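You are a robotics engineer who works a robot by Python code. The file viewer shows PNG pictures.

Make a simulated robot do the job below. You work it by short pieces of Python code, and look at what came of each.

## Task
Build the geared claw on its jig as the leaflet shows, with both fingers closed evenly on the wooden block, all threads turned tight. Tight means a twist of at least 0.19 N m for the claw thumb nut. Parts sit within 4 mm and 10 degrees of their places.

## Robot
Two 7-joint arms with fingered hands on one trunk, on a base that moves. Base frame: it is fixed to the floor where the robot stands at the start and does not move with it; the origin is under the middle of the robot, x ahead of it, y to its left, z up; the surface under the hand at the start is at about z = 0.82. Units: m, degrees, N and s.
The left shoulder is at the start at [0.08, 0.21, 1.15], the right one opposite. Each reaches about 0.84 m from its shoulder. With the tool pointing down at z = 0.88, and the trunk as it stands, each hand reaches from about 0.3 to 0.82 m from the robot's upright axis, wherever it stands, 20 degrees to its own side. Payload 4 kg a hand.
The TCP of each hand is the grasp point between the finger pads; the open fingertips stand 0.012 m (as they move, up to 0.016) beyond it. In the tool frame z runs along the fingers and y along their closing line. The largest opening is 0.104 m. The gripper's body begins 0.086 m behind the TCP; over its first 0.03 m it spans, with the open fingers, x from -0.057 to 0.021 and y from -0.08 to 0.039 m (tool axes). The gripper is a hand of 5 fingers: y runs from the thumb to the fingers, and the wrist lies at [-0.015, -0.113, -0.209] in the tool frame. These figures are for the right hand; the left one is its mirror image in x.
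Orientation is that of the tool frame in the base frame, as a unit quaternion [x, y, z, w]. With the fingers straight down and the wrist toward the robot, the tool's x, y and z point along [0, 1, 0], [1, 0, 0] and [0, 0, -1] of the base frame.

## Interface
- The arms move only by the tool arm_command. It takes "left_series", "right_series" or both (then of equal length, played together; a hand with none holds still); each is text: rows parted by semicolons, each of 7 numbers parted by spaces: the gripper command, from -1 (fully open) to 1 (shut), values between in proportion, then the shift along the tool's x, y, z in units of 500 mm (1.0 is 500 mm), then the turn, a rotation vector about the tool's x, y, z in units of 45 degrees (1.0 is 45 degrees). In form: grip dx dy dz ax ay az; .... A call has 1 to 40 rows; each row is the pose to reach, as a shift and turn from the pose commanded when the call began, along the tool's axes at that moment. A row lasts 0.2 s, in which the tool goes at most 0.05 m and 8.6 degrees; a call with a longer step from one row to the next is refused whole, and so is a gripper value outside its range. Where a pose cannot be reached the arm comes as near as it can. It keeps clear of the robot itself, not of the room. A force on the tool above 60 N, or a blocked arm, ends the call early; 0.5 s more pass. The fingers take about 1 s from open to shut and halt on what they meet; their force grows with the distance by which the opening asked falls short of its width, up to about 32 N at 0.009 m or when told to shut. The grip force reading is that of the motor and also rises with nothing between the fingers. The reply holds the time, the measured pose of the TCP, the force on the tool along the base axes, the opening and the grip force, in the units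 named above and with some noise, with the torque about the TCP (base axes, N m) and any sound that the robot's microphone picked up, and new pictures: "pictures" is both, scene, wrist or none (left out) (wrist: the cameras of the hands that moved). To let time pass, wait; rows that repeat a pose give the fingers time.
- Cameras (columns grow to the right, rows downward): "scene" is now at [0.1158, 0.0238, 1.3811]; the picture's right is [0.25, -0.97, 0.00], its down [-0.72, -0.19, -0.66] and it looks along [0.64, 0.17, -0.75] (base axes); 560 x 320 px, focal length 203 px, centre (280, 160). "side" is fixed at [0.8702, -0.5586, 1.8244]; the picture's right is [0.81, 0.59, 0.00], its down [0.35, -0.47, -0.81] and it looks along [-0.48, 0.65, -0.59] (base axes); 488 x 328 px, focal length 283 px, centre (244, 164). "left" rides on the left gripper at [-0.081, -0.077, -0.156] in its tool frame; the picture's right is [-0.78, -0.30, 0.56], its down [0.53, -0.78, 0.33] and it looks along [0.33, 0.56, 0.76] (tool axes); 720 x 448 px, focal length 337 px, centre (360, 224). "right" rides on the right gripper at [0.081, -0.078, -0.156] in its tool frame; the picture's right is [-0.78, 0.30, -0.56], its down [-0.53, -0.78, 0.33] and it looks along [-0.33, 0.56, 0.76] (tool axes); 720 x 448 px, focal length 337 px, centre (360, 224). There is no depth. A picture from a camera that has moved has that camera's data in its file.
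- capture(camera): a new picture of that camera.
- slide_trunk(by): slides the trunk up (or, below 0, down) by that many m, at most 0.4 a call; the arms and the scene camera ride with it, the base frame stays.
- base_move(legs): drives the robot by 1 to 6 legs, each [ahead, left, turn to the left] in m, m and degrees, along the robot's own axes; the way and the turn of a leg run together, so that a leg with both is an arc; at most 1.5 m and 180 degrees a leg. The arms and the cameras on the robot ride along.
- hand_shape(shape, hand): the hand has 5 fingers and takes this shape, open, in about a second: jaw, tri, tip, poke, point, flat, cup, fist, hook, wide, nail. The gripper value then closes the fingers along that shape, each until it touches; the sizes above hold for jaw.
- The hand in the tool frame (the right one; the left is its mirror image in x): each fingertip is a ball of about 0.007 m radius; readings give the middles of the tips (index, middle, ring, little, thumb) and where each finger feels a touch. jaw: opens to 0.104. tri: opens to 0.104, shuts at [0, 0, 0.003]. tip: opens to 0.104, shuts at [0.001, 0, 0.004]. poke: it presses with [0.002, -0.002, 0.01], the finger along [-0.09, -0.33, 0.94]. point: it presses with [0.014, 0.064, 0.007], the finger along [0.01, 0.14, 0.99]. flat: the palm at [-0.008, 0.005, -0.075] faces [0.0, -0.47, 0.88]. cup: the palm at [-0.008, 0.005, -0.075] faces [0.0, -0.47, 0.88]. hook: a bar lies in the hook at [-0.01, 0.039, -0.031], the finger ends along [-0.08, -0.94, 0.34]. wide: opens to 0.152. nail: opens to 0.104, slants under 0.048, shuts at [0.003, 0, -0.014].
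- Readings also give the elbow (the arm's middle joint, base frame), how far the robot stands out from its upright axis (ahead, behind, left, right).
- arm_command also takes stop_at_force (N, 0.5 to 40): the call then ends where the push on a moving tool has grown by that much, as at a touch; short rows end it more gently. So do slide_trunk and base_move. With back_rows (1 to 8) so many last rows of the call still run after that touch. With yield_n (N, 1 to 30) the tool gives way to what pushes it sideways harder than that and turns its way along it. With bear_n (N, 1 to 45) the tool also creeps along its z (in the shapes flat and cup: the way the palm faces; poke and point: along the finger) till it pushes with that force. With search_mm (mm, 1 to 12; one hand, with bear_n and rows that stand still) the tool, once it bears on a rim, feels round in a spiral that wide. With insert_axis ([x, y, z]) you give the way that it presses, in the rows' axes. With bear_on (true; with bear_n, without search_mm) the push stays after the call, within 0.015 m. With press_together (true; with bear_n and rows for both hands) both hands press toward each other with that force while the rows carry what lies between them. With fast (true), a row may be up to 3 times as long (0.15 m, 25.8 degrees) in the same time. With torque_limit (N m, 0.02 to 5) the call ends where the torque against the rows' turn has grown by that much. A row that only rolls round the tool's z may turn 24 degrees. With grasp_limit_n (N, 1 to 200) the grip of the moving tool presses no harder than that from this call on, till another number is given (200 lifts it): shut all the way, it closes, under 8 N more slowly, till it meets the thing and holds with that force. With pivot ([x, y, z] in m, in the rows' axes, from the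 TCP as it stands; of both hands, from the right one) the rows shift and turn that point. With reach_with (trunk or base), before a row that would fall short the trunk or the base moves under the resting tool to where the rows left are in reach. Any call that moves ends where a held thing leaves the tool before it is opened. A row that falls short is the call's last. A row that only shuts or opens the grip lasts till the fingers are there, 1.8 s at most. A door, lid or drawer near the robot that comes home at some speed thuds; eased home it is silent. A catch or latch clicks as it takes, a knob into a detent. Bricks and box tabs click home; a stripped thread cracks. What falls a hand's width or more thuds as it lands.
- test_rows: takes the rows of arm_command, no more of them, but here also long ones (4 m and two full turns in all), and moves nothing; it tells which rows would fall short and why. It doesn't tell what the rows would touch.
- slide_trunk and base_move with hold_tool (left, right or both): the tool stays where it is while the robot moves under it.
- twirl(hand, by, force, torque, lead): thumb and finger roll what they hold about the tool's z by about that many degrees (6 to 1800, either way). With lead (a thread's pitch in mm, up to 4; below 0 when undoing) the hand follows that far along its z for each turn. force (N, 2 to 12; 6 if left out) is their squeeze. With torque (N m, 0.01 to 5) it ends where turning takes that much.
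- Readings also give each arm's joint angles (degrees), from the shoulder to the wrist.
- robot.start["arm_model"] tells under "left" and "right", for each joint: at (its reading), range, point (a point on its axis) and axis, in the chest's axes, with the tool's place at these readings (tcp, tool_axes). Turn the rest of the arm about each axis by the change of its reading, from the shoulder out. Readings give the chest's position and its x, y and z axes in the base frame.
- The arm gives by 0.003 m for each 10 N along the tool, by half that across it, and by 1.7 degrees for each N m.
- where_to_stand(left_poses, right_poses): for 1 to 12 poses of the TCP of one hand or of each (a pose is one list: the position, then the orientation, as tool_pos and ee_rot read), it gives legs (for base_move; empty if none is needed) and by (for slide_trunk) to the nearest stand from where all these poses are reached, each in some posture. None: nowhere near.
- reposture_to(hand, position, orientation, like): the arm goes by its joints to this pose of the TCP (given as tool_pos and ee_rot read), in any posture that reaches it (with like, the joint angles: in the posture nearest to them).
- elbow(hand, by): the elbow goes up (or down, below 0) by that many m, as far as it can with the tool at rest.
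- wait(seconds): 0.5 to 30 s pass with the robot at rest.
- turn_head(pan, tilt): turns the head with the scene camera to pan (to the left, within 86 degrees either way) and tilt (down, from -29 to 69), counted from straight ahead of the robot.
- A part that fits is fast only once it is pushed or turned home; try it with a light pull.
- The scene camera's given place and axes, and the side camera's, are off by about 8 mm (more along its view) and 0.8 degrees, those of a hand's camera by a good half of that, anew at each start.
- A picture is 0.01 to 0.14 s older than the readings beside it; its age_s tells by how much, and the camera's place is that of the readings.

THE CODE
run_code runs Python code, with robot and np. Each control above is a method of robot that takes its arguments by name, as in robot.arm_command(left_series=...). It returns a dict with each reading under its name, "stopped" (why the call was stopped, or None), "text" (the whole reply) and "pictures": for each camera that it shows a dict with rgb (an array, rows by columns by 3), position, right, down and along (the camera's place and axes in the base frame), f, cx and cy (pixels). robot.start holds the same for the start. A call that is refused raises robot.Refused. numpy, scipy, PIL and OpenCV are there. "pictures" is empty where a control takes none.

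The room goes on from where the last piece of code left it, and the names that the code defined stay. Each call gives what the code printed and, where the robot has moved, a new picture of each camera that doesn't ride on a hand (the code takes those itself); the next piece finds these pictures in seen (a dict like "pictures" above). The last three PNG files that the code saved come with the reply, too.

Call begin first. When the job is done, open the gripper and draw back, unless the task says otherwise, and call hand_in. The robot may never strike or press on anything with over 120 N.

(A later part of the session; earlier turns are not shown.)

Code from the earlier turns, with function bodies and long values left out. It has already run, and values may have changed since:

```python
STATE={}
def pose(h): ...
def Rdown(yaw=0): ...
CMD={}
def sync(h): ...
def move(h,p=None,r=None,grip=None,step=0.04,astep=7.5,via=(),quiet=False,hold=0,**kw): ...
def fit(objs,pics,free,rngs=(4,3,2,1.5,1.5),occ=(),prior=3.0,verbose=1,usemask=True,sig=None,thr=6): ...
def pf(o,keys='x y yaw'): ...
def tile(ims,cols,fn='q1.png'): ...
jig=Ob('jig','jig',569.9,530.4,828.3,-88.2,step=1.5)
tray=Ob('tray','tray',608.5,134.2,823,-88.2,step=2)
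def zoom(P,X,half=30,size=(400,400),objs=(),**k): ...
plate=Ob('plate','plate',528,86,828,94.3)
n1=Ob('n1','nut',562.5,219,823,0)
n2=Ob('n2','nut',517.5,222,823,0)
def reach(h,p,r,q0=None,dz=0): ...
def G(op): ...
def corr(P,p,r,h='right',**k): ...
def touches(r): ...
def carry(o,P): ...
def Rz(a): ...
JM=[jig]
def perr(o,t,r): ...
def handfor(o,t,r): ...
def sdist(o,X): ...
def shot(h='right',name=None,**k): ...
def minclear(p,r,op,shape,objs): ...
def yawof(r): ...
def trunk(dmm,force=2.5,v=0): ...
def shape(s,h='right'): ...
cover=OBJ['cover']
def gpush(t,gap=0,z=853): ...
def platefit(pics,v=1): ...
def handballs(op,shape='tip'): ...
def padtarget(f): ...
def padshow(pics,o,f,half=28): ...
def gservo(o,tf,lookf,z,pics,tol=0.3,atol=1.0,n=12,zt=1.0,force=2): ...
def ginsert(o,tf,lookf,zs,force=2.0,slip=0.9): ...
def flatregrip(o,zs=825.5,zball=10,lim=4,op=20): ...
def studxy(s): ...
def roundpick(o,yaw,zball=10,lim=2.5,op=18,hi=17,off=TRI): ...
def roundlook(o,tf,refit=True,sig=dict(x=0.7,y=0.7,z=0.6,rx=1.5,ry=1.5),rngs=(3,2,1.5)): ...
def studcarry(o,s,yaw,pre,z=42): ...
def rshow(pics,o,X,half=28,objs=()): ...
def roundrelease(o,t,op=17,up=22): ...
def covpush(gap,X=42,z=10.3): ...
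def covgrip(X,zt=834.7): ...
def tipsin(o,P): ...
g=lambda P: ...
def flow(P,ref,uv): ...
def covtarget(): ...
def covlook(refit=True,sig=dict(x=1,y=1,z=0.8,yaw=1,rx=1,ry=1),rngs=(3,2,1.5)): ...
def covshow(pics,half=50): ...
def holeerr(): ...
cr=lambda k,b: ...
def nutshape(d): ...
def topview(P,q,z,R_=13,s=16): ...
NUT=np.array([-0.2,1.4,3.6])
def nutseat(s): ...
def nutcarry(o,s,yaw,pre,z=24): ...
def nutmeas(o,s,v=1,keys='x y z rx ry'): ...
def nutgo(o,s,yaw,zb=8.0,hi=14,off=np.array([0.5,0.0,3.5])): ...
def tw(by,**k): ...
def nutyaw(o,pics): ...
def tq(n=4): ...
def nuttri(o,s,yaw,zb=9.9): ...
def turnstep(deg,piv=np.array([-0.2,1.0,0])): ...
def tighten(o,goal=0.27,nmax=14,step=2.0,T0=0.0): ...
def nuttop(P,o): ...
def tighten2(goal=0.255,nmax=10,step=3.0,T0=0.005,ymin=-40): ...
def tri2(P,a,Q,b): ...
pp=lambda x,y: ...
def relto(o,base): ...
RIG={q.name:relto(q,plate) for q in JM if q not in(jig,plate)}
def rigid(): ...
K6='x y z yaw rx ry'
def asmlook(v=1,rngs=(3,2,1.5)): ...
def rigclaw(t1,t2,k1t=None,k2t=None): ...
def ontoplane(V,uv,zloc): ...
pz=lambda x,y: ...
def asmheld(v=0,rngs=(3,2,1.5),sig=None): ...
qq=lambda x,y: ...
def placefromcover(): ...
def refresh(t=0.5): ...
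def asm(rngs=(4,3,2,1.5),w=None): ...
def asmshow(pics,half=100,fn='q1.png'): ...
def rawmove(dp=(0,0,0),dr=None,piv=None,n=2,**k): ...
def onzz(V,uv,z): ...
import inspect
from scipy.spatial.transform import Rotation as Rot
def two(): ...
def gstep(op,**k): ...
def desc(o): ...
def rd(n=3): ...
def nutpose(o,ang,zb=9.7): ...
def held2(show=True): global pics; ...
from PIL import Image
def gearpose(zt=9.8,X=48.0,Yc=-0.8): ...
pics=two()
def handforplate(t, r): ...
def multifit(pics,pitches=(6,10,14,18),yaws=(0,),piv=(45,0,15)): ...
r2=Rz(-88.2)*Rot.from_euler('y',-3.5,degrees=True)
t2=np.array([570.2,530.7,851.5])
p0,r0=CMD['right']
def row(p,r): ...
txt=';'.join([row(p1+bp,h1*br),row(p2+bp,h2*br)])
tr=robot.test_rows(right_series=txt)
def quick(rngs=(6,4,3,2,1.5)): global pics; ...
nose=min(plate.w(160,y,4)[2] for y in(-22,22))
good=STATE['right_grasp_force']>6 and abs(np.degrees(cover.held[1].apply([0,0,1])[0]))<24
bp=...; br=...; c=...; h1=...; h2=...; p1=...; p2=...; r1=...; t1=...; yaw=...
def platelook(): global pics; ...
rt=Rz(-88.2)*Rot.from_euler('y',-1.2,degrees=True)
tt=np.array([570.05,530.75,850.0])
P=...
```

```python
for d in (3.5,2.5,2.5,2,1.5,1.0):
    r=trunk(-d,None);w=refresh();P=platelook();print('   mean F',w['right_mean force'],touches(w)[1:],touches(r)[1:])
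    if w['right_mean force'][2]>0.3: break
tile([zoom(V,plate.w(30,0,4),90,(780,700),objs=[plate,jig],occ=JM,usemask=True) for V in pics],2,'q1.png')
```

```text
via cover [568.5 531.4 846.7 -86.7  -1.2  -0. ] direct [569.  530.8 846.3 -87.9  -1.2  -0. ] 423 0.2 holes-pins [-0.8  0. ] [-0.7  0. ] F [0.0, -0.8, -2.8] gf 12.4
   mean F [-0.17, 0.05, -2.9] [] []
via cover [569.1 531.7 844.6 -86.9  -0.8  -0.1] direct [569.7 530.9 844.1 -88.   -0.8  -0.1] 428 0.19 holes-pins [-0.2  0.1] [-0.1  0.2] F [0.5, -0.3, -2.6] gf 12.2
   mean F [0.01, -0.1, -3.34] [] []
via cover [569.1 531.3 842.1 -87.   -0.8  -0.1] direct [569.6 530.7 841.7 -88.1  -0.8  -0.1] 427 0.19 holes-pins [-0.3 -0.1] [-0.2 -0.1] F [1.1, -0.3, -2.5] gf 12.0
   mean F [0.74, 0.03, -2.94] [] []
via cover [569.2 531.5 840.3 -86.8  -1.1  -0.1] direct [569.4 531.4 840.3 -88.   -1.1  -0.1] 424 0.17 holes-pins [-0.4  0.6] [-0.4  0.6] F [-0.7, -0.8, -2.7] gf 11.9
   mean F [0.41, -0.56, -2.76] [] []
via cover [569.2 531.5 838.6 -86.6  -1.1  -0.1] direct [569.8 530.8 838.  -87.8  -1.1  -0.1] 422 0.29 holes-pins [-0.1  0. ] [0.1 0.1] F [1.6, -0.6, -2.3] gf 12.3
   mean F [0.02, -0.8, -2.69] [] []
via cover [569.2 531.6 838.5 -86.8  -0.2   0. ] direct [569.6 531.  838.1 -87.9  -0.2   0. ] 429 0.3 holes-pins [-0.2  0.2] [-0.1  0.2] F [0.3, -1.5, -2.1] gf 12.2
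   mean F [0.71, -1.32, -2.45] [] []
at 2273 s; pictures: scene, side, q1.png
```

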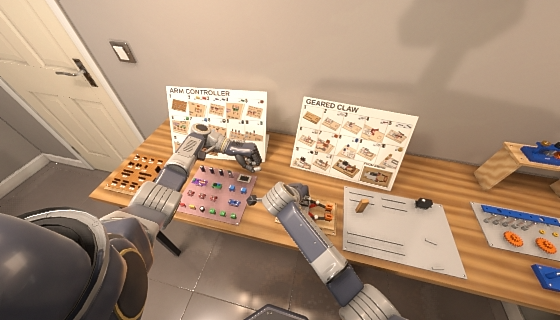

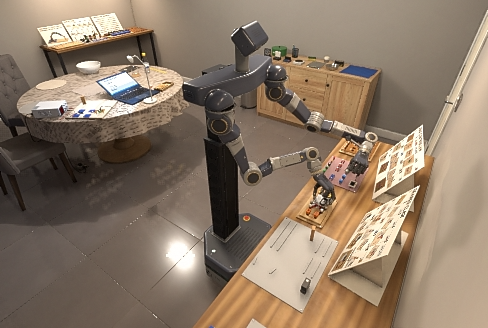

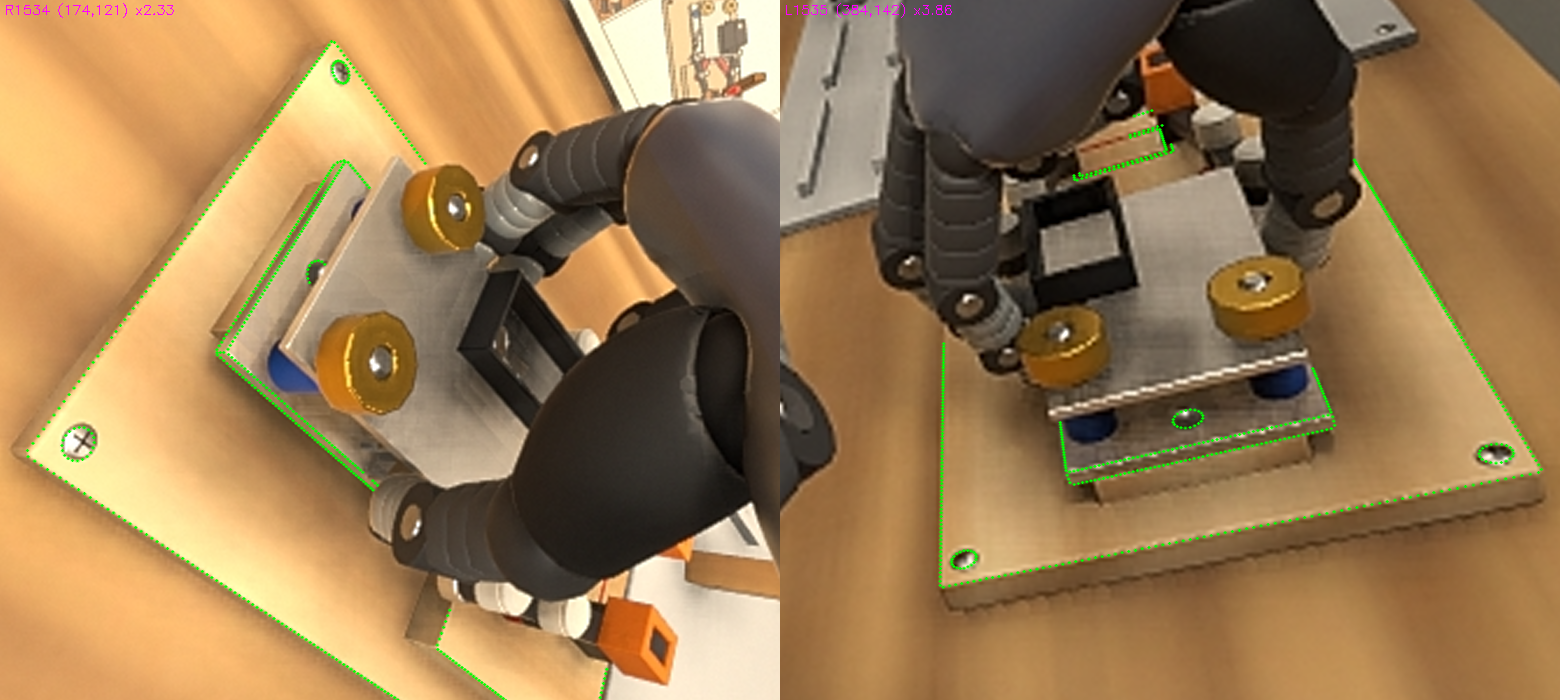

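```python
for i in range(3):
    trunk(-0.7,None);w=refresh();print(w['right_mean force'],touches(w)[1:])
    if w['right_mean force'][2]>-1.0: break
P=platelook()
w=gstep(58);w=gstep(72)
P=platelook()
print(tipsin(plate,P))
trunk(35,2.5)
cover.inhand=False
mv=[q for q in JM if q is not jig]
P=shot(marks=[jig,tray],occ=mv,verbose=0);Q=shot('left',marks=[jig,tray],occ=mv,verbose=0);pics=[P,Q]
r_=fit([plate],pics,pf(plate,K6),occ=[q for q in JM if q not in(plate,jig)],thr=4,rngs=(2,1.5,1.5),verbose=0);print(np.round([plate.v[k] for k in K6.split()],2),r_[:2])
tile([zoom(V,plate.w(60,0,4),120,(780,700),objs=[plate],occ=JM,usemask=True) for V in pics],2,'q1.png')
```

```text
[0.24, 0.2, -2.09] []
[0.65, 0.06, -0.92] []
via cover [569.3 531.4 838.5 -87.1   0.8   0.8] direct [569.8 530.7 837.8 -88.1   0.8   0.8] 431 0.33 holes-pins [-0.1 -0. ] [-0. -0.] F [1.0, 1.0, -2.0] gf 12.2
58 op 0.0589 gf 0.1 F [0.6, -0.33, 0.6] tips [[7.9, 36.8, 5.2], [-9.3, 36.2, 4.2], [-0.2, -36.7, 2.8]] ['right_touch: [[0.0099, 0.0322, 0.0078], -, -, -, -]']
72 op 0.0705 gf 0.1 F [-0.05, -0.11, -0.08] tips [[7.9, 43.0, 4.0], [-8.5, 42.8, 4.2], [0.3, -42.9, 2.6]] []
via cover [569.2 531.  838.1 -86.5   0.9   0.3] direct [569.6 530.7 838.1 -87.7   0.9   0.3] 449 0.29 holes-pins [-0.3 -0.1] [-0.1 -0. ] F [-0.4, -0.3, -0.1] gf 0.1
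[[32.4, 40.2, 9.1], [47.9, 41.3, 14.4], [45.2, -44.8, 15.8]]
[569.73 530.03 837.18 -88.42  -1.68   0.74] (439, np.float64(0.23356269513641714))
at 2280 s; pictures: scene, side, q1.png
```

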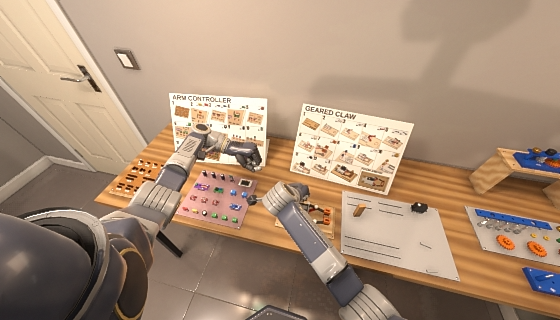

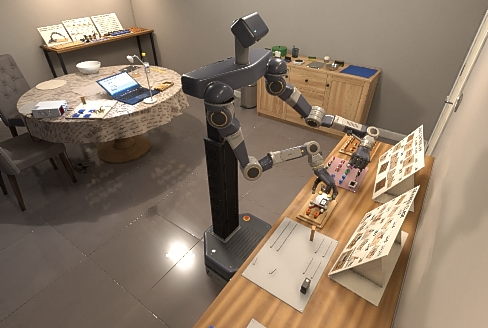

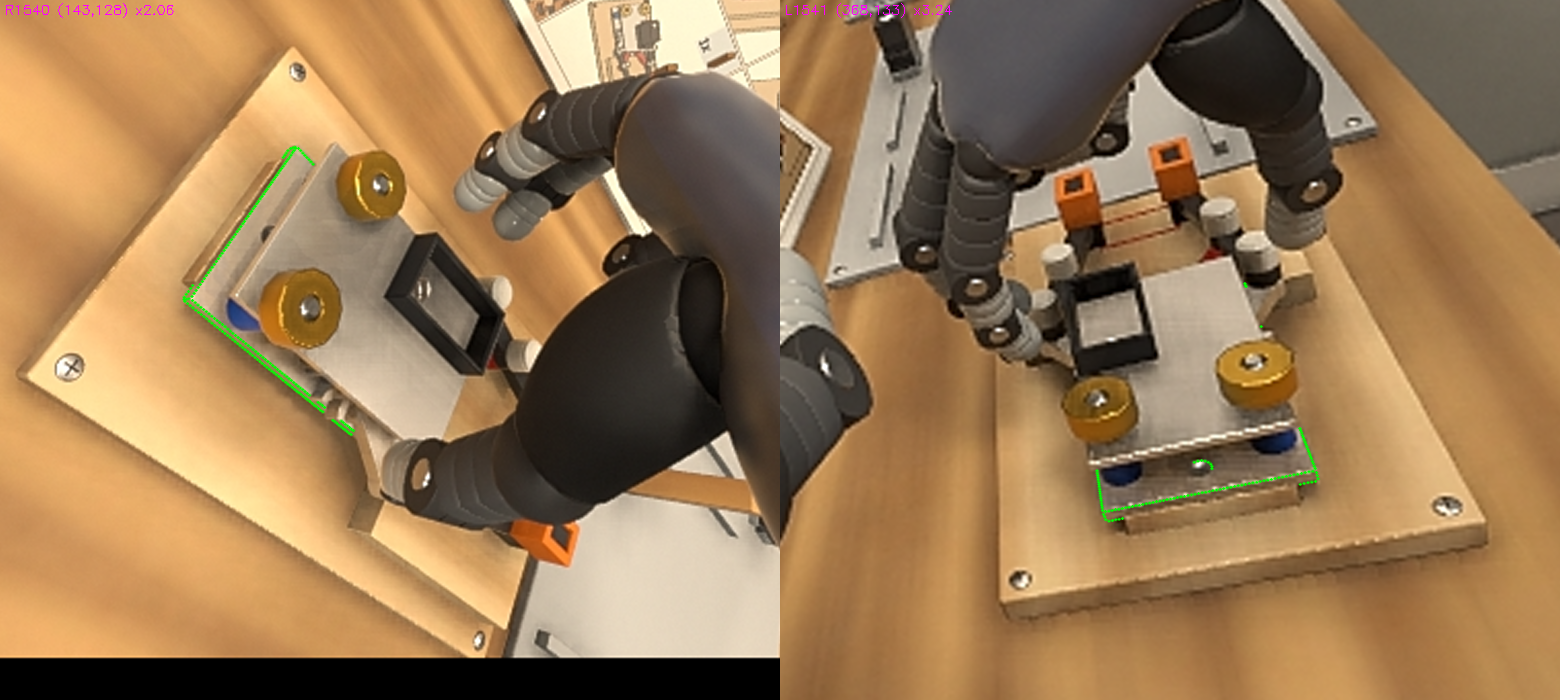

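```python
plate.v.update(x=569.9,y=530.7,z=837.6,yaw=-88.1,rx=0,ry=0);rigid()
move('right',np.array([0.580,0.470,0.945]),Rdown(0),step=0.012,hold=2,quiet=True)
w=refresh();mv=[q for q in JM if q is not jig]
P=shot(marks=[jig,tray],occ=mv,verbose=0);Q=shot('left',marks=[jig,tray],occ=mv,verbose=0);pics=[P,Q]
r_=fit([plate],pics,pf(plate,K6),occ=[q for q in JM if q not in(plate,jig)],thr=4,rngs=(2,1.5,1.5),verbose=0);print(np.round([plate.v[k] for k in K6.split()],2),r_[:2])
r_=fit([cover],pics,pf(cover,K6),occ=[n1,n2],thr=4,rngs=(3,2,1.5),verbose=0);print(np.round([cover.v[k] for k in K6.split()],2),r_[:2])
tile([zoom(V,plate.w(70,0,4),130,(780,700),objs=[plate,cover],occ=JM,usemask=True) for V in pics],2,'q1.png')
```

```text
[570.02 530.04 837.45 -87.99  -3.3   -0.11] (435, np.float64(0.23092604843255116))
[570.39 524.84 855.76 -87.93   0.23  -0.08] (1355, np.float64(0.20826905472794782))
at 2282 s; pictures: scene, side, q1.png
```

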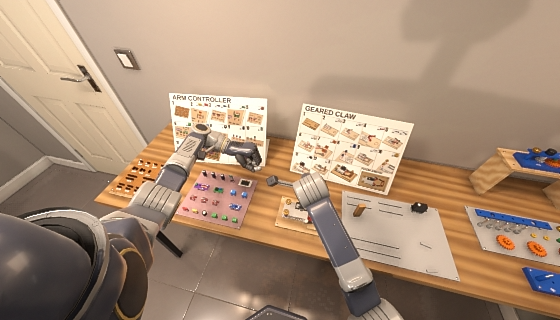

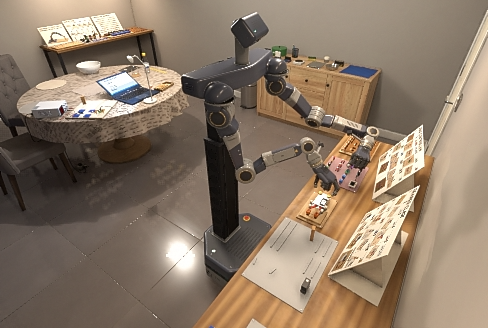

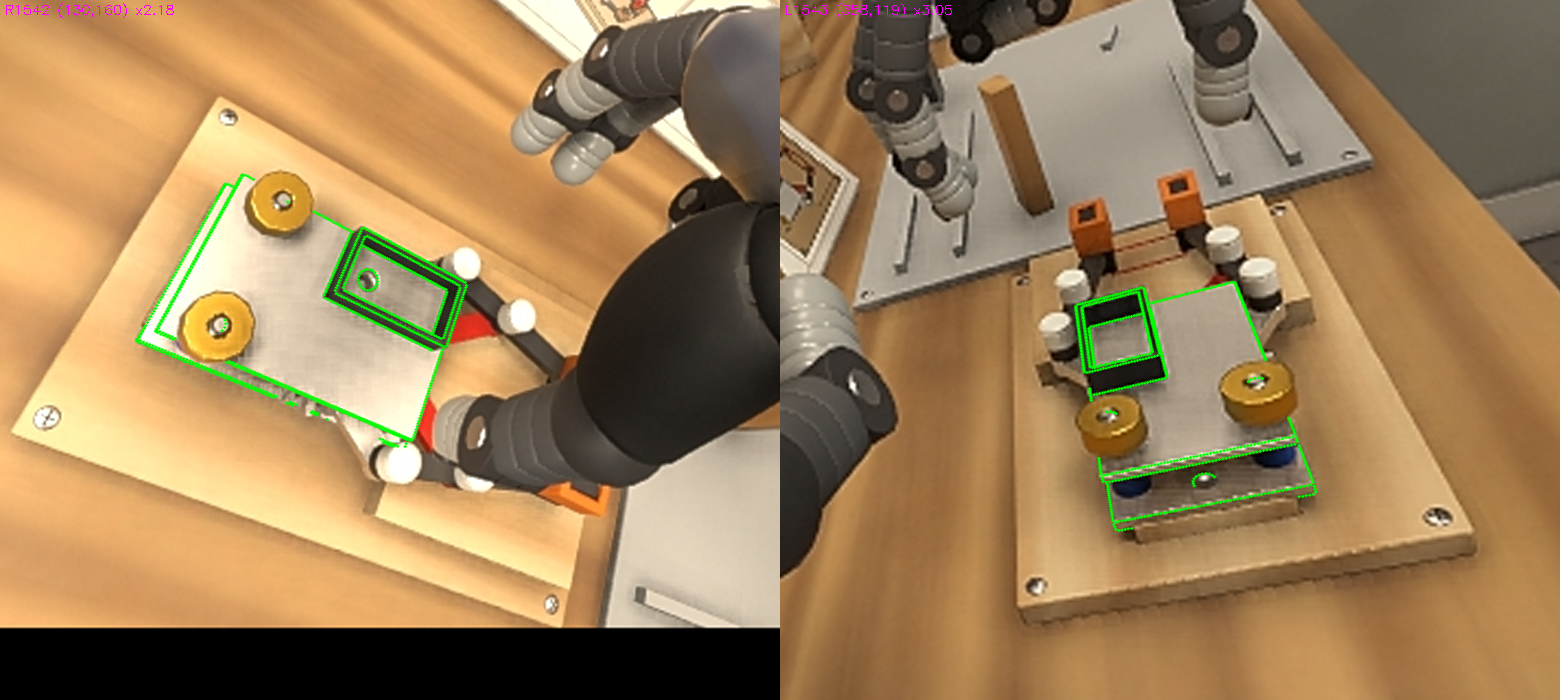

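```python
plate.v.update(x=570.15,y=530.8,z=837.5,yaw=-88.0,rx=0,ry=0)
RIG['cover']=(np.array([6.0,0.05,18.3]),Rot.identity())
RIG['n1']=(np.array([6,22.1,21.4]),Rz(RIG['n1'][1].as_rotvec(degrees=True)[2]));RIG['n2']=(np.array([6,-22.1,21.4]),RIG['n2'][1])
rigclaw(38,36)
for o in (n1,n2):
    r_=fit([o],pics,pf(o,'x y z'),occ=[q for q in JM if q is not o],thr=3,rngs=(3,2,1.5),verbose=0);print(o.name,np.round(relto(o,plate)[0],2),r_[:2])
pl,rl=CMD['left'];print(pl*1000,rl.as_matrix().round(2),STATE['left_joint angles'])
print([ (j['range']) for j in robot.start['arm_model']['left']['joints']] if 'joints' in robot.start['arm_model']['left'] else robot.start['arm_model']['left'])
print([l for l in w['text'].split('\n') if 'trunk' in l])
```

```text
n1 [ 6.11 21.77 21.42] (205, np.float64(0.3336197749872275))
n2 [  5.99 -22.18  21.68] (216, np.float64(0.36912859753078087))
[631.5136 652.0398 967.641 ] [[ 0.95  0.28 -0.14]
 [ 0.16 -0.81 -0.56]
 [-0.27  0.51 -0.82]] [35.8, 52.7, -40.7, 31.5, 99.8, -96.1, -88.2]
{'at': [66.16, 75.39, -37.39, 122.09, 74.09, -115.33, 35.31], 'range': [[-107.0, 107.0], [-66.0, 124.0], [-147.0, 147.0], [2.0, 147.0], [-164.0, 164.0], [-115.0, 115.0], [-172.0, 172.0]], 'point': [[0.0772, 0.2082, 0.0706], [0.0774, 0.2083, 0.0006], [0.1126, 0.288, -0.0219], [0.1822, 0.4752, -0.0898], [0.2005, 0.4105, -0.0184], [0.2677, 0.3037, 0.1418], [0.31, 0.3038, 0.086]], 'axis': [[-0.0023, -0.0015, 1.0], [0.9147, -0.4042, 0.0015], [-0.3917, -0.8855, 0.2501], [0.6662, -0.4604, -0.5867], [-0.3297, 0.5239, -0.7854], [-0.4607, -0.8154, -0.3505], [-0.6038, -0.0016, 0.7972]], 'slides': [False, False, False, False, False, False, False], 'tcp': [0.3817, 0.2891, -0.0671], 'tool_axes': [[-0.0001, 1.0, 0.0019], [1.0, 0.0001, 0.0024], [0.0024, 0.0019, -1.0]]}
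['trunk travel left (down, up): [-0.689, 0.151]']
at 2282 s; pictures: none, as the robot has not moved
```

```python
B,nm=handballs(20,'tri');print(len(B),sorted(set(nm)),B[:,:3].min(0),B[:,:3].max(0))
def seg(a,b,r0,r1,n=8): return [(*(np.array(a)*(1-u)+np.array(b)*u),r0*(1-u)+r1*u) for u in np.linspace(0,1,n)]
LP=seg((-14,63,0),(-13,52,-80),7.5,11,12)+[(x,y,z,18) for x in(-9,15,40) for y in(-34,-5,23) for z in(-50,-80,-111)]+seg((15,-10,-130),(15,-113,-209),40,42)+[(-81,-77,-156,28)]+seg((-81,-77,-156),(0,-60,-170),14,14,4)
LP=np.array(LP)
RB=np.vstack([B,np.array(seg((-15,-10,-130),(-15,-113,-209),40,42)+[(81,-78,-156,28)]+seg((81,-78,-156),(0,-60,-170),14,14,4)+[(x,y,z,16) for x in(-42,-17,8) for y in(-35,0,35) for z in(-85,-113)])])
def Rleft(yaw,tilt): return Rdown(yaw)*Rot.from_euler('x',-tilt,degrees=True)
print(Rleft(-71,35).as_matrix().round(2))
PT=np.array([-14,63,0.])
def hh(pl,rl,pr,rr):
    A=pl+rl.apply(LP[:,:3]);C=pr+rr.apply(RB[:,:3]);d=np.linalg.norm(A[:,None]-C[None],axis=2)-LP[:,3:4]-RB[:,3][None]
    i,j=np.unravel_index(d.argmin(),d.shape);return round(d.min(),1),i,j
for tipXY in((-6,-3),(-8,-5)):
  for yaw in(-90,-75,-60,-45):
    for tilt in(35,45):
        rl=Rleft(yaw,tilt);pl=cover.w(*tipXY,10)-rl.apply(PT)
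        A=pl+rl.apply(LP[:,:3]);cl=min((sdist(o,A)-LP[:,3]).min() for o in(n1,n2));low=(A[:,2]-LP[:,3])[12:].min()
        print(tipXY,yaw,tilt,'nuts %.1f low %.0f'%(cl,low),[ (ps,hh(pl,rl,n1.w(0,0,10)-Rdown(ps).apply(NUT),Rdown(ps))[0]) for ps in(20,35,50,65,80,95)])
```

```text
101 ['inail', 'index', 'little', 'middle', 'mnail', 'palm', 'ring', 'thumb', 'tnail'] [ -45.  -50. -125.] [11.     36.6185 11.3   ]
[[ 0.95  0.27  0.19]
 [ 0.33 -0.77 -0.54]
 [-0.    0.57 -0.82]]
(-6, -3) -90 35 nuts 2.4 low 833 [(20, np.float64(-1.4)), (35, np.float64(3.6)), (50, np.float64(8.5)), (65, np.float64(9.6)), (80, np.float64(3.9)), (95, np.float64(-4.6))]
(-6, -3) -90 45 nuts 2.4 low 815 [(20, np.float64(-1.4)), (35, np.float64(3.6)), (50, np.float64(8.5)), (65, np.float64(9.3)), (80, np.float64(4.8)), (95, np.float64(-2.7))]
(-6, -3) -75 35 nuts 2.4 low 833 [(20, np.float64(-1.4)), (35, np.float64(3.6)), (50, np.float64(8.5)), (65, np.float64(11.5)), (80, np.float64(6.9)), (95, np.float64(2.3))]
(-6, -3) -75 45 nuts 2.4 low 815 [(20, np.float64(-1.4)), (35, np.float64(3.6)), (50, np.float64(8.5)), (65, np.float64(11.4)), (80, np.float64(6.8)), (95, np.float64(2.2))]
(-6, -3) -60 35 nuts 2.2 low 833 [(20, np.float64(-1.4)), (35, np.float64(3.6)), (50, np.float64(8.5)), (65, np.float64(12.7)), (80, np.float64(8.2)), (95, np.float64(3.6))]
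(-6, -3) -60 45 nuts 2.3 low 815 [(20, np.float64(-1.4)), (35, np.float64(3.6)), (50, np.float64(8.5)), (65, np.float64(12.7)), (80, np.float64(8.3)), (95, np.float64(3.7))]
(-6, -3) -45 35 nuts 0.9 low 833 [(20, np.float64(-1.4)), (35, np.float64(3.6)), (50, np.float64(8.5)), (65, np.float64(12.7)), (80, np.float64(8.3)), (95, np.float64(3.7))]
(-6, -3) -45 45 nuts 0.8 low 815 [(20, np.float64(-1.4)), (35, np.float64(3.6)), (50, np.float64(8.5)), (65, np.float64(12.7)), (80, np.float64(8.3)), (95, np.float64(3.7))]
(-8, -5) -90 35 nuts 1.4 low 833 [(20, np.float64(1.3)), (35, np.float64(6.3)), (50, np.float64(11.2)), (65, np.float64(11.6)), (80, np.float64(6.2)), (95, np.float64(-2.1))]
(-8, -5) -90 45 nuts 1.4 low 815 [(20, np.float64(1.3)), (35, np.float64(6.3)), (50, np.float64(11.2)), (65, np.float64(11.3)), (80, np.float64(6.8)), (95, np.float64(-0.7))]
(-8, -5) -75 35 nuts 1.4 low 833 [(20, np.float64(1.3)), (35, np.float64(6.3)), (50, np.float64(11.2)), (65, np.float64(13.0)), (80, np.float64(8.4)), (95, np.float64(3.9))]
(-8, -5) -75 45 nuts 1.4 low 815 [(20, np.float64(1.3)), (35, np.float64(6.3)), (50, np.float64(11.2)), (65, np.float64(13.0)), (80, np.float64(8.3)), (95, np.float64(3.9))]
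(-8, -5) -60 35 nuts 1.4 low 833 [(20, np.float64(1.3)), (35, np.float64(6.3)), (50, np.float64(11.2)), (65, np.float64(13.7)), (80, np.float64(9.2)), (95, np.float64(4.6))]
(-8, -5) -60 45 nuts 1.4 low 815 [(20, np.float64(1.3)), (35, np.float64(6.3)), (50, np.float64(11.2)), (65, np.float64(13.7)), (80, np.float64(9.2)), (95, np.float64(4.6))]
(-8, -5) -45 35 nuts 0.3 low 833 [(20, np.float64(1.3)), (35, np.float64(6.3)), (50, np.float64(11.2)), (65, np.float64(13.7)), (80, np.float64(9.2)), (95, np.float64(4.6))]
(-8, -5) -45 45 nuts 0.2 low 815 [(20, np.float64(1.3)), (35, np.float64(6.3)), (50, np.float64(11.2)), (65, np.float64(13.7)), (80, np.float64(9.2)), (95, np.float64(4.6))]
at 2282 s; pictures: none, as the robot has not moved
```

```python
def testto(h,p,r,g=-1):
    p0,r0=CMD[h];d=r0.inv().apply(np.array(p)/1000-p0)/0.5;a=np.degrees((r0.inv()*r).as_rotvec())/45
    return robot.test_rows(**{h+'_series':'%.3f '%g+' '.join('%.5f'%x for x in list(d)+list(a))})['text']
for yaw in(-75,-60,-50):
    for tilt in(12,18,24):
        rl=Rleft(yaw,tilt);pl=cover.w(-6.5,-3,10)-rl.apply(PT)
        A=pl+rl.apply(LP[:,:3]);cl=min((sdist(o,A)-LP[:,3]).min() for o in(n1,n2));low=(A[:,2]-LP[:,3])[12:].min()
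        print(yaw,tilt,'nuts %.1f low %.0f'%(cl,low),[float(hh(pl,rl,n1.w(0,0,10)-Rdown(ps).apply(NUT),Rdown(ps))[0]) for ps in(20,35,50,65,80,95)],testto('left',pl,rl)[:90].split('\n')[0])
for ps in (35,60,90): print(ps,testto('right',n1.w(0,0,10)-Rdown(ps).apply(NUT),Rdown(ps))[:200].split('\n')[0])
```

```text
-75 12 nuts 2.6 low 877 [-0.9, 4.1, 8.7, 4.0, -0.3, -1.9] every row is in reach
-75 18 nuts 2.6 low 865 [-0.9, 4.1, 8.9, 8.0, 3.9, -0.1] every row is in reach
-75 24 nuts 2.6 low 854 [-0.9, 4.1, 8.9, 11.5, 6.9, 1.4] every row is in reach
-60 12 nuts 2.4 low 877 [-0.9, 4.1, 8.9, 12.4, 7.9, 3.3] every row is in reach
-60 18 nuts 2.4 low 865 [-0.9, 4.1, 8.9, 12.5, 7.9, 3.3] every row is in reach
-60 24 nuts 2.4 low 854 [-0.9, 4.1, 8.9, 12.5, 7.9, 3.4] every row is in reach
-50 12 nuts 2.0 low 877 [-0.9, 4.1, 8.9, 12.5, 8.0, 3.4] every row is in reach
-50 18 nuts 1.9 low 865 [-0.9, 4.1, 8.9, 12.5, 8.0, 3.4] every row is in reach
-50 24 nuts 1.8 low 854 [-0.9, 4.1, 8.9, 12.5, 8.0, 3.4] every row is in reach
35 every row is in reach
60 every row is in reach
90 every row is in reach
at 2282 s; pictures: scene, side
```

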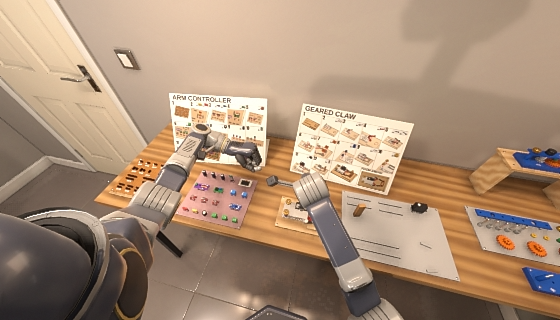

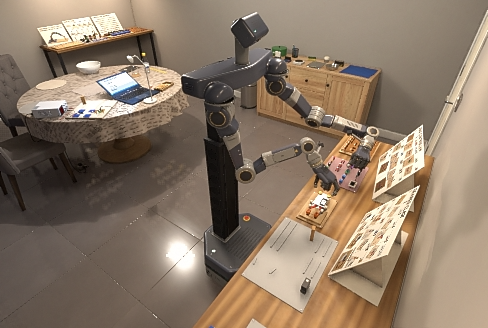

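```python
n1.v.update(rx=0,ry=0);n2.v.update(rx=0,ry=0)
rg=Rdown(70);pg=n1.w(0,0,10.2)-rg.apply(NUT)
print(minclear(pg,rg,24.5,'tri',[cover,n2]),minclear(pg,Rdown(66),23,'tri',[cover,n2]))
move('right',(pg+[0,0,50])/1000,rg,grip=G(24),step=0.015,hold=1,quiet=True,grasp_limit_n=4)
shape('tip','left');r=shape('point','left');print(np.round(np.array(r['left_fingertips'])*1000,1).tolist())
P=nuttri(n1,1,68,10.4)
print(tipsin(cover,P))
Q=shot('left',marks=[jig,tray],occ=[q for q in JM if q is not jig],verbose=0)
tile([zoom(V,n1.w(0,0,10),60,(780,700),objs=[cover,n1],occ=JM,usemask=True) for V in (P,Q)],2,'q1.png')
```

```text
(np.float64(0.7), 'cover:tnail') (np.float64(1.1), 'cover:tnail')
[[-14.2, 62.6, -1.8], [9.9, -7.8, -55.3], [25.0, -9.6, -59.0], [36.9, -11.4, -60.8], [-18.2, 33.7, -28.5]]
servo2 3 err [ 0.06 -0.15 -0.35] [ 0.12 -0.05 -0.08] F [0.3, 0.3, -0.1]
[] F [0.3, 0.4, -1.2]
at [ 0.63 -0.38  0.41] []
[[-21.2, 21.4, 13.9], [-12.0, 37.7, 13.1], [20.0, 13.7, 14.3]]
at 2292 s; pictures: scene, side, q1.png
```

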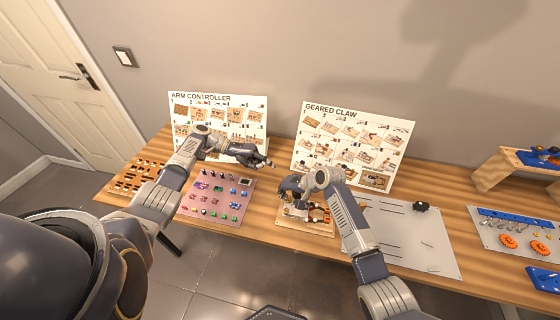

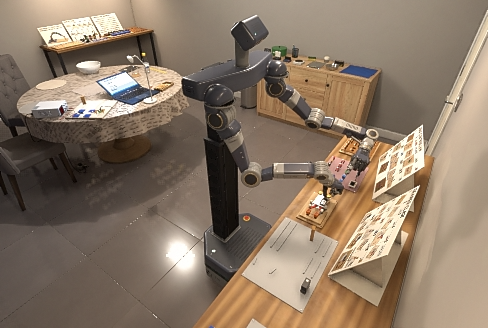

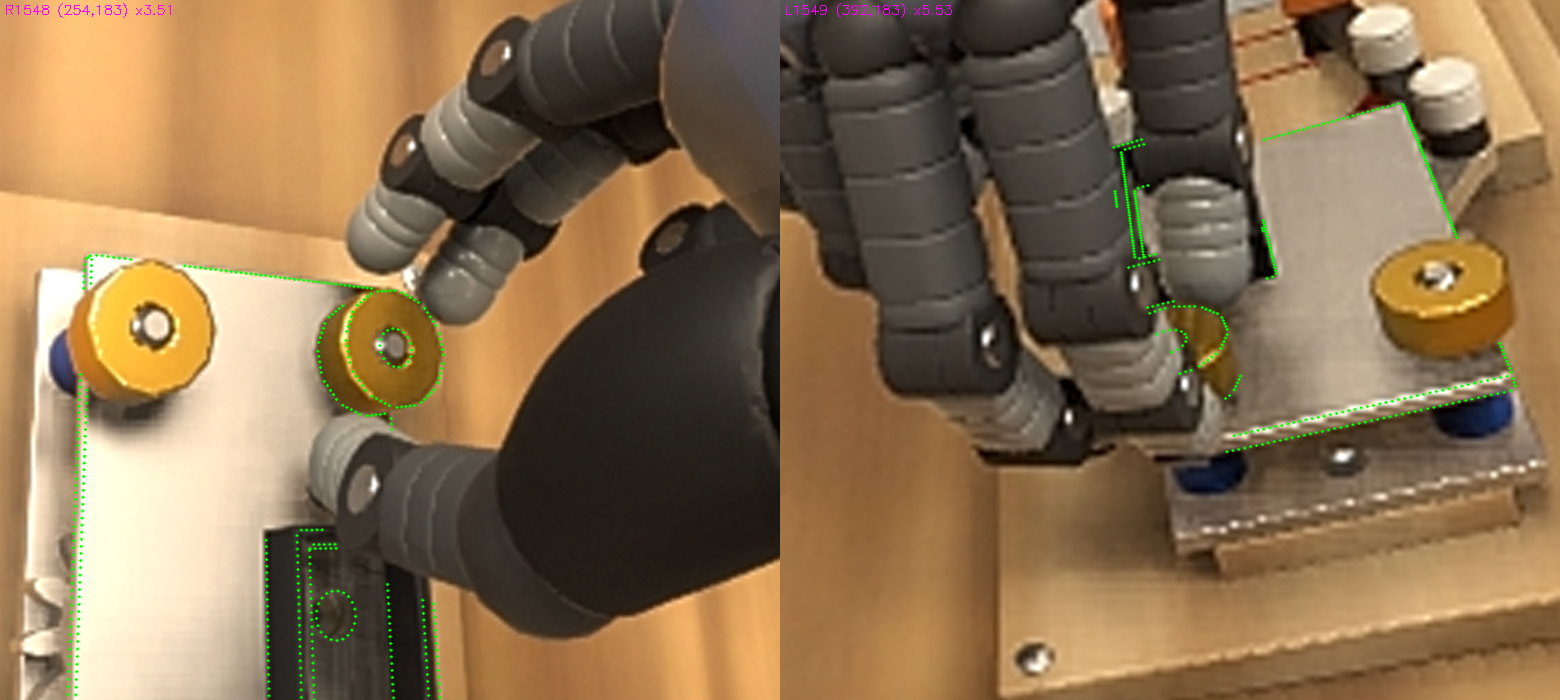

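```python
trunk(-0.6,None)
PT=np.array([-14.2,62.6,-1.8]);rl=Rleft(-62,20);fd=rl.apply([-0.01,0.14,0.99])
tipT=cover.w(-8,-5,10)
wps=[(CMD['left'][0]*1000,CMD['left'][1]),(np.array([540,625,935])-rl.apply(PT),rl),(tipT-fd*45+[-5,12,0]-rl.apply(PT),rl),(tipT+[0,0,20]-rl.apply(PT),rl)]
pr,rr=pose('right');pr=pr*1000
from scipy.spatial.transform import Slerp
for (pa,ra),(pb,rb) in zip(wps[:-1],wps[1:]):
    s=Slerp([0,1],Rot.concatenate([ra,rb]));print(np.round(pb),[float(hh(pa*(1-u)+pb*u,s(u),pr,rr)[0]) for u in np.linspace(0,1,5)],round(min(((pa*(1-u)+pb*u+s(u).apply(LP[:,:3]))[:,2]-LP[:,3]).min() for u in np.linspace(0,1,5))))
for p_,r_ in wps[1:3]:
    move('left',p_/1000,r_,grip=-1,step=0.012,hold=1,stop_at_force=4)
w=refresh();mv=[q for q in JM if q is not jig]
P=shot(marks=[jig,tray],occ=mv,verbose=0);Q=shot('left',marks=[jig,tray],occ=mv,verbose=0)
print('right vp',P['vp']*1000,'left vp-meas',Q['vp']*1000-np.array(w['left_tool_pos'])*1000,np.round(np.array(w['left_fingertips'])*1000,1).tolist())
Image.fromarray(P['rgb']).save('q2.png');Image.fromarray(Q['rgb']).save('q3.png')
def ltip(Q): return Q['vp']*1000+Q['vr'].apply(np.array(STATE['left_fingertips'][0])*1000)
tile([zoom(V,ltip(Q),40,(700,600),objs=[cover]) for V in (P,Q)],2,'q1.png')
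```

```text
[525. 683. 912.] [28.4, 25.1, 29.0, 43.6, 65.2] 926
[536. 622. 882.] [65.2, 55.2, 43.7, 34.2, 29.2] 896
[550. 591. 863.] [29.2, 25.4, 22.8, 20.2, 16.4] 877
L t=2298 p=[0.5234 0.6815 0.9089] yaw=-62.1 z=[ 0.164 -0.3   -0.94 ] F=[0.0, 0.0, 1.1] T=[0.04, -0.02, 0.05] op=0.0962 gf=0.1
L t=2302 p=[0.5329 0.6198 0.8801] yaw=-62.2 z=[ 0.16  -0.301 -0.94 ] F=[0.1, 0.8, 0.5] T=[-0.01, 0.0, 0.01] op=0.0962 gf=0.0
right vp [591.7203 523.2385 872.2831] left vp-meas [ 0.9778  0.9883 -0.1342] [[-14.2, 62.6, -1.8], [9.9, -6.7, -56.5], [25.4, -10.0, -62.5], [37.4, -8.6, -67.2], [-17.6, 31.3, -27.7]]
at 2302 s; pictures: scene, side, q2.png, q3.png, q1.png
```

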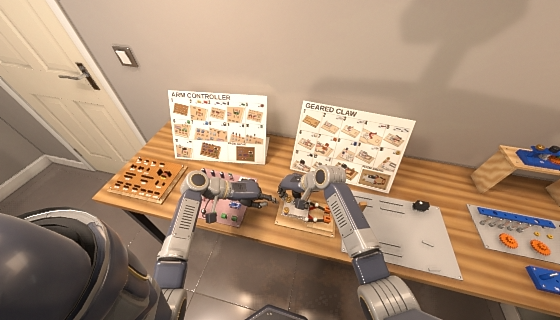

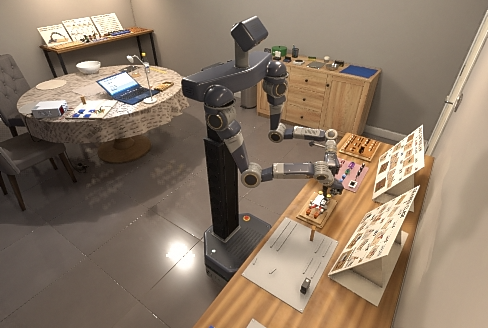

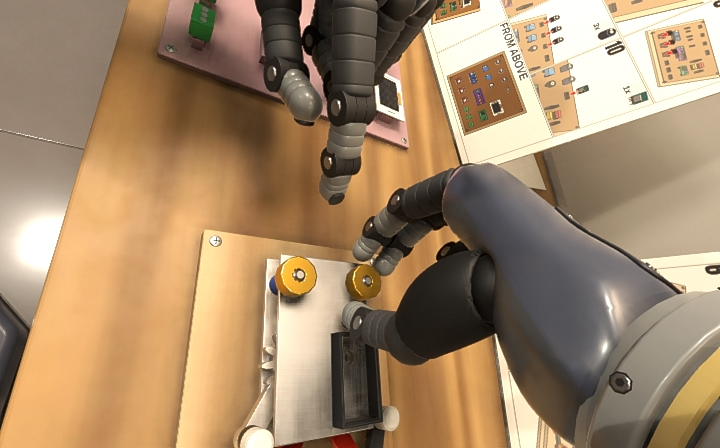

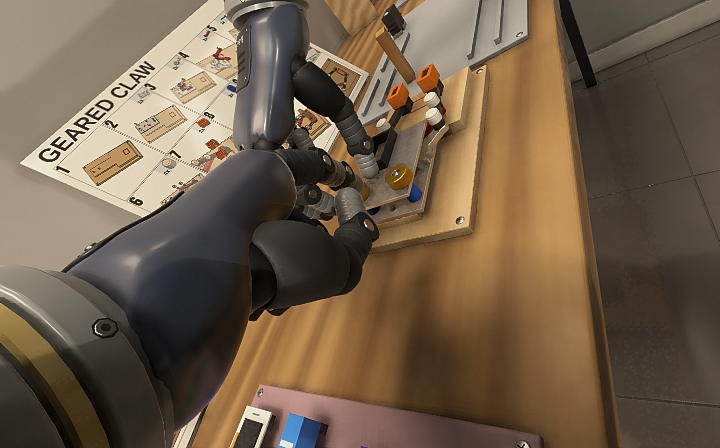

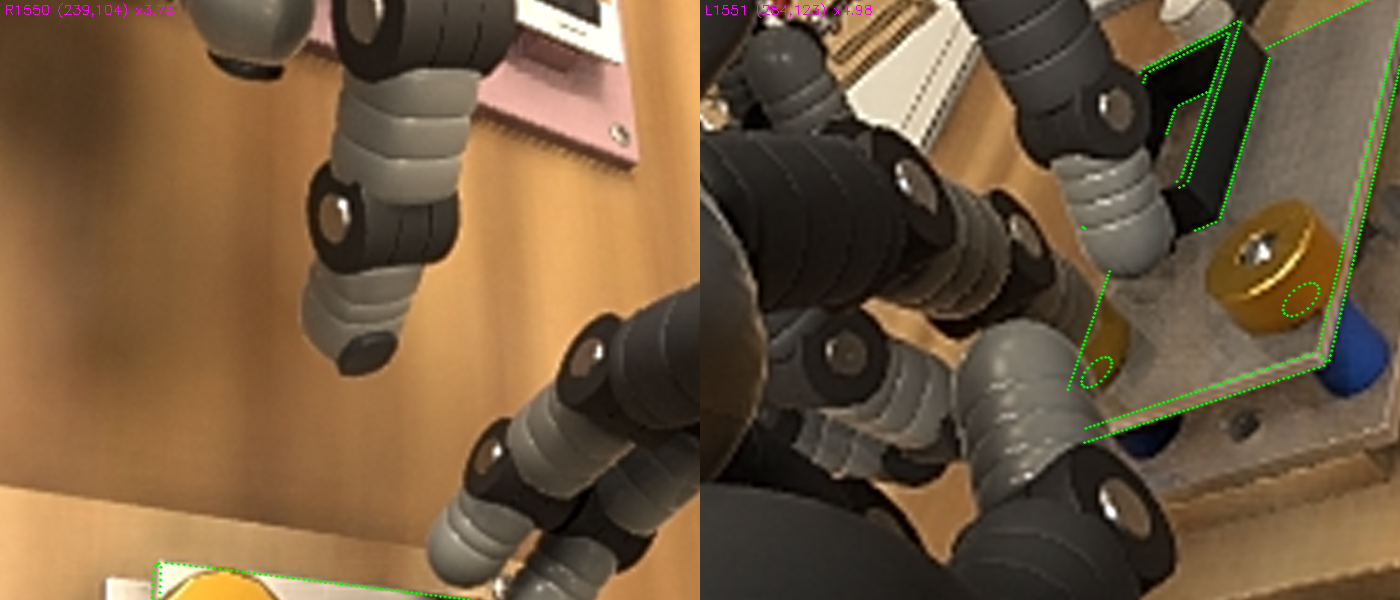

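```python
def lshot():
    return shot('left',marks=[jig,tray],occ=[q for q in JM if q is not jig],verbose=0)
def lgo(tip,n=4,tol=0.7,step=0.005):
    for i in range(n):
        Q=lshot();e=tip-ltip(Q)
        if np.abs(e).max()<tol: break
        move('left',CMD['left'][0]+e/1000*(1 if i==0 else 0.8),step=step,hold=1,quiet=True,stop_at_force=3)
    Q=lshot();print('left tip err',np.round(ltip(Q)-tip,1),STATE['left_force']);return Q
Q=lgo(tipT+[0,0,20],n=2);Q=lgo(tipT+[0,0,5],step=0.003)
def lpress(goal=12):
    r=move('left',CMD['left'][0]-[0,0,0.009],step=0.001,stop_at_force=2.5,quiet=True);sync('left')
    for i in range(8):
        w=refresh();F=w['left_mean force'];print('  left F',F,touches(w))
        if F[2]>goal-1.5: break
        move('left',CMD['left'][0]-[0,0,min(0.002,max(0.0007,(goal-F[2])*0.0003))],step=0.001,quiet=True)
lpress(12)
P=shot(marks=[jig,tray],occ=mv,verbose=0);Q=lshot();print(np.round(ltip(Q)-tipT,1))
tile([zoom(V,tipT,50,(780,700),objs=[cover],occ=JM,usemask=True) for V in (P,Q)],2,'q1.png')
```

```text
left tip err [0.6 0.2 0.2] [0.2, 0.2, -0.3]
left tip err [ 0.3  0.5 -0.1] [-0.2, 0.0, -0.4]
  left F [-2.06, 4.41, 7.25] []
  left F [-2.71, 5.39, 8.87] []
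  left F [-2.99, 6.43, 9.89] []
  left F [-3.45, 6.87, 11.0] []
[ 0.7  1.2 -1.9]
at 2313 s; pictures: scene, side, q1.png
```

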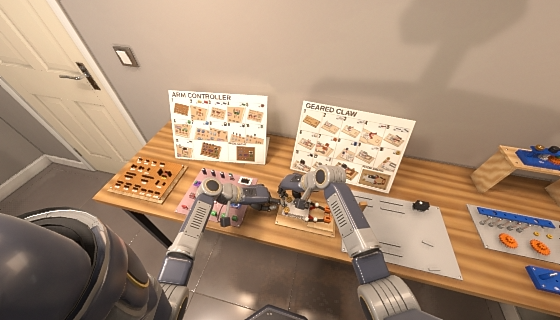

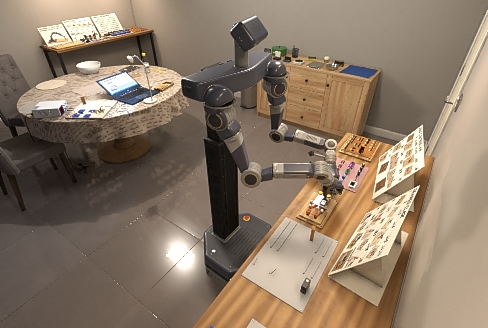

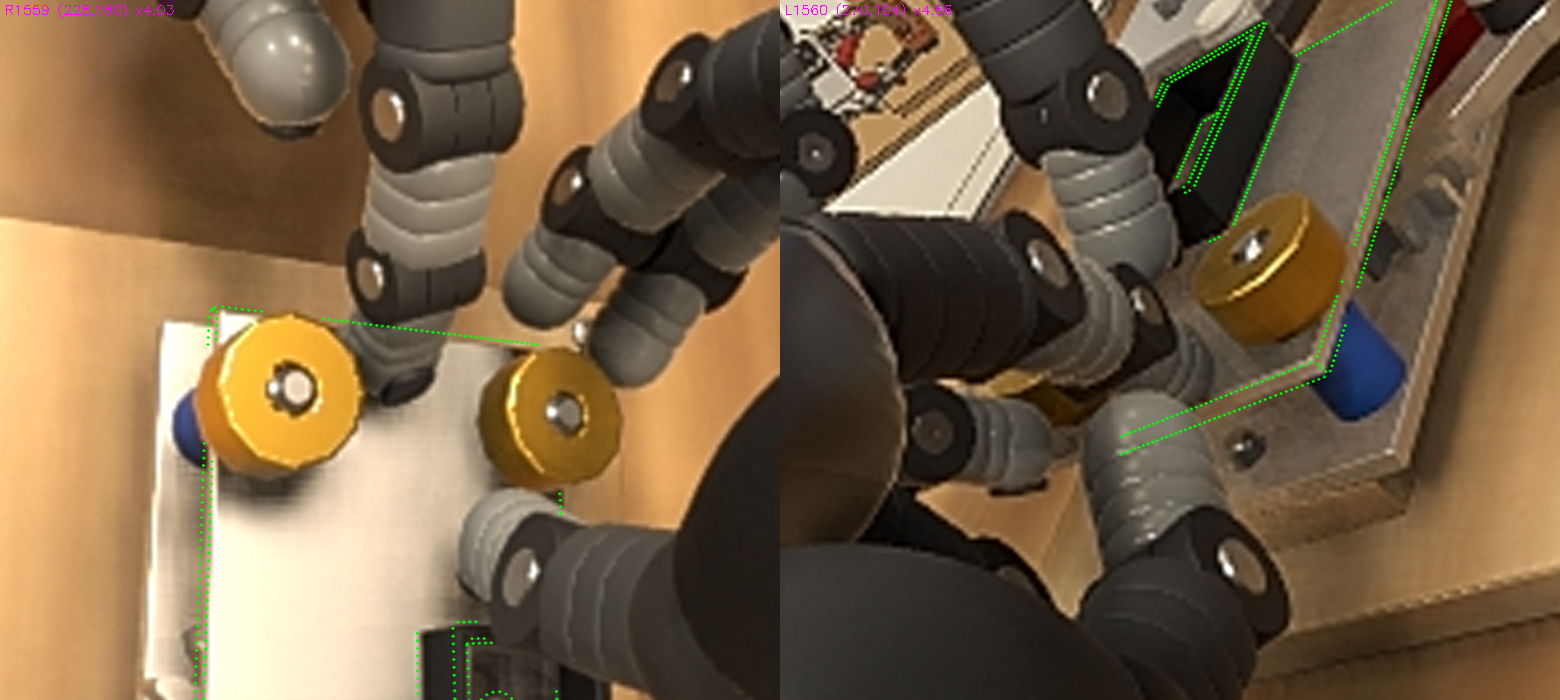

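```python
def covchk(v=1):
    P=shot(marks=[jig,tray],occ=[q for q in JM if q is not jig],verbose=0);v0=dict(cover.v)
    cover.v.update(z=855.8,rx=0,ry=0)
    res=fit([cover],[P],pf(cover,'x y yaw'),occ=[n1,n2],thr=4,rngs=(3,2,1.5),verbose=0)
    if v: print('   cover',np.round([cover.v[k] for k in('x','y','yaw')],2),res[0],round(float(res[1]),2))
    return P
P=covchk();placefromcover()
pg=n1.w(0,0,10.2)-Rdown(68).apply(NUT);print(P['vp']*1000-pg)
e=pg-P['vp']*1000;e[2]=0
if np.abs(e).max()>0.5: move('right',CMD['right'][0]+e/1000,quiet=True,hold=1)
P=covchk();print(P['vp']*1000-pg)
T0,F0,w=tq(6);print('free T',T0,F0,'left',w['left_mean force'],w['left_force'],w['left_ft_torque'])
w=gstep(13,grasp_limit_n=4);w=gstep(5,grasp_limit_n=12);w=gstep(2,grasp_limit_n=22)
T,F,w=tq(4);print('T',T,F,'left',w['left_mean force'],w['right_grasp_force'])
```

```text
cover [570.95 523.97 -88.05] 533 0.36
[-1.1658  0.2868  0.1651]
   cover [570.99 523.92 -88.06] 539 0.33
[-0.5     0.6384 -0.1224]
free T [-0.0033 -0.015  -0.005 ] [-0.1     0.0333  0.1167] left [-3.16, 6.47, 11.21] [-5.2, 9.9, 15.0] [-1.34, -0.43, -0.11]
13 op 0.0163 gf 4.1 F [0.17, 0.62, 0.14] tips [[8.4, 14.2, 3.1], [-8.1, 14.7, 4.6], [1.9, -15.1, 2.3]] ['right_touch: [[0.0066, 0.0095, 0.0031], [-0.0071, 0.0105, 0.0036], -, -, [-0.0012, -0.0089, 0.0033]]']
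5 op 0.016 gf 12.0 F [0.12, 0.79, -0.24] tips [[8.5, 12.2, 2.5], [-8.2, 14.0, 3.6], [1.2, -14.0, 1.5]] ['right_touch: [[0.0065, 0.0081, 0.0027], [-0.0057, 0.0105, 0.0034], -, -, [0.0003, -0.0093, 0.0022]]']
2 op 0.0154 gf 15.6 F [-1.19, 0.13, -0.1] tips [[9.3, 13.1, 2.7], [-9.5, 14.4, 2.5], [1.5, -12.9, 1.8]] ['right_touch: [[0.0062, 0.0088, 0.0034], [-0.007, 0.0102, 0.0032], -, -, [-0.0002, -0.0077, 0.0024]]']
T [ 0.0275 -0.0075 -0.01  ] [-1.85   0.15  -0.025] left [0.14, 0.67, 7.98] 22.4
at 2328 s; pictures: scene, side
```

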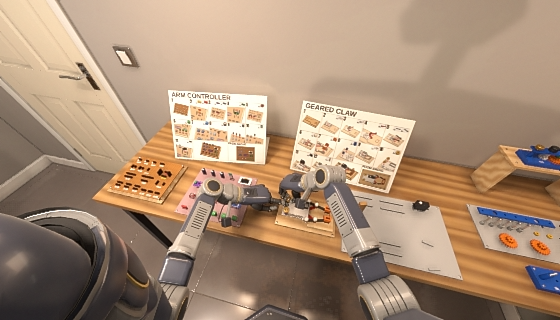

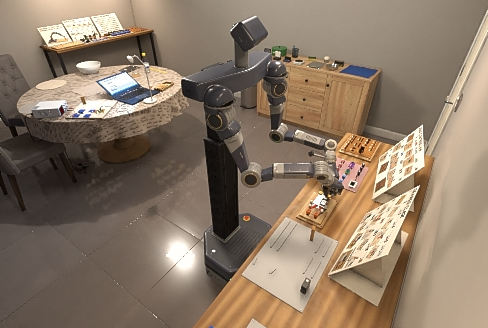

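```python
for i in range(3):
    w=refresh();print(w['left_mean force'],w['left_force'],np.round(np.array(w['left_fingertips'][0])*1000,1),w['right_mean force'],w['right_ft_torque'],touches(w))
P=covchk();Q=lshot();t,Rm=cover.T();print('left tip in cover',np.round((ltip(Q)-t)@Rm,1),tipsin(cover,P))
tile([zoom(V,tipT,50,(780,700),objs=[cover],occ=JM,usemask=True) for V in (P,Q)],2,'q1.png')
```

```text
[0.2, 1.09, 7.56] [0.1, 0.5, 8.8] [-13.9  70.1  -2.8] [-3.1, 0.39, -0.08] [0.01, 0.02, 0.0] ['right_touch: [[0.0055, 0.0088, 0.0038], [-0.0055, 0.0102, 0.004], -, -, [-0.0003, -0.0082, 0.0025]]']
[0.26, 0.72, 7.41] [0.3, -0.9, 8.3] [-13.9  70.1  -2.8] [-2.71, 0.93, -0.07] [0.04, 0.0, -0.06] ['right_touch: [[0.0059, 0.0092, 0.0044], [-0.0062, 0.0101, 0.0035], -, -, [0.0003, -0.0082, 0.0014]]']
[0.04, 0.16, 7.54] [-0.7, 0.5, 7.4] [-13.9  70.1  -2.8] [-3.38, 0.62, -0.01] [0.04, 0.0, -0.05] ['right_touch: [[0.0062, 0.0091, 0.0035], [-0.0068, 0.0098, 0.0037], -, -, [-0.0001, -0.0075, 0.0023]]']
   cover [571.   524.17 -88.1 ] 587 0.33
left tip in cover [-2.6 -2.1 10.1] [[-13.6, 17.7, 12.9], [-5.8, 35.6, 12.6], [12.4, 14.2, 14.9]]
at 2329 s; pictures: scene, side, q1.png
```

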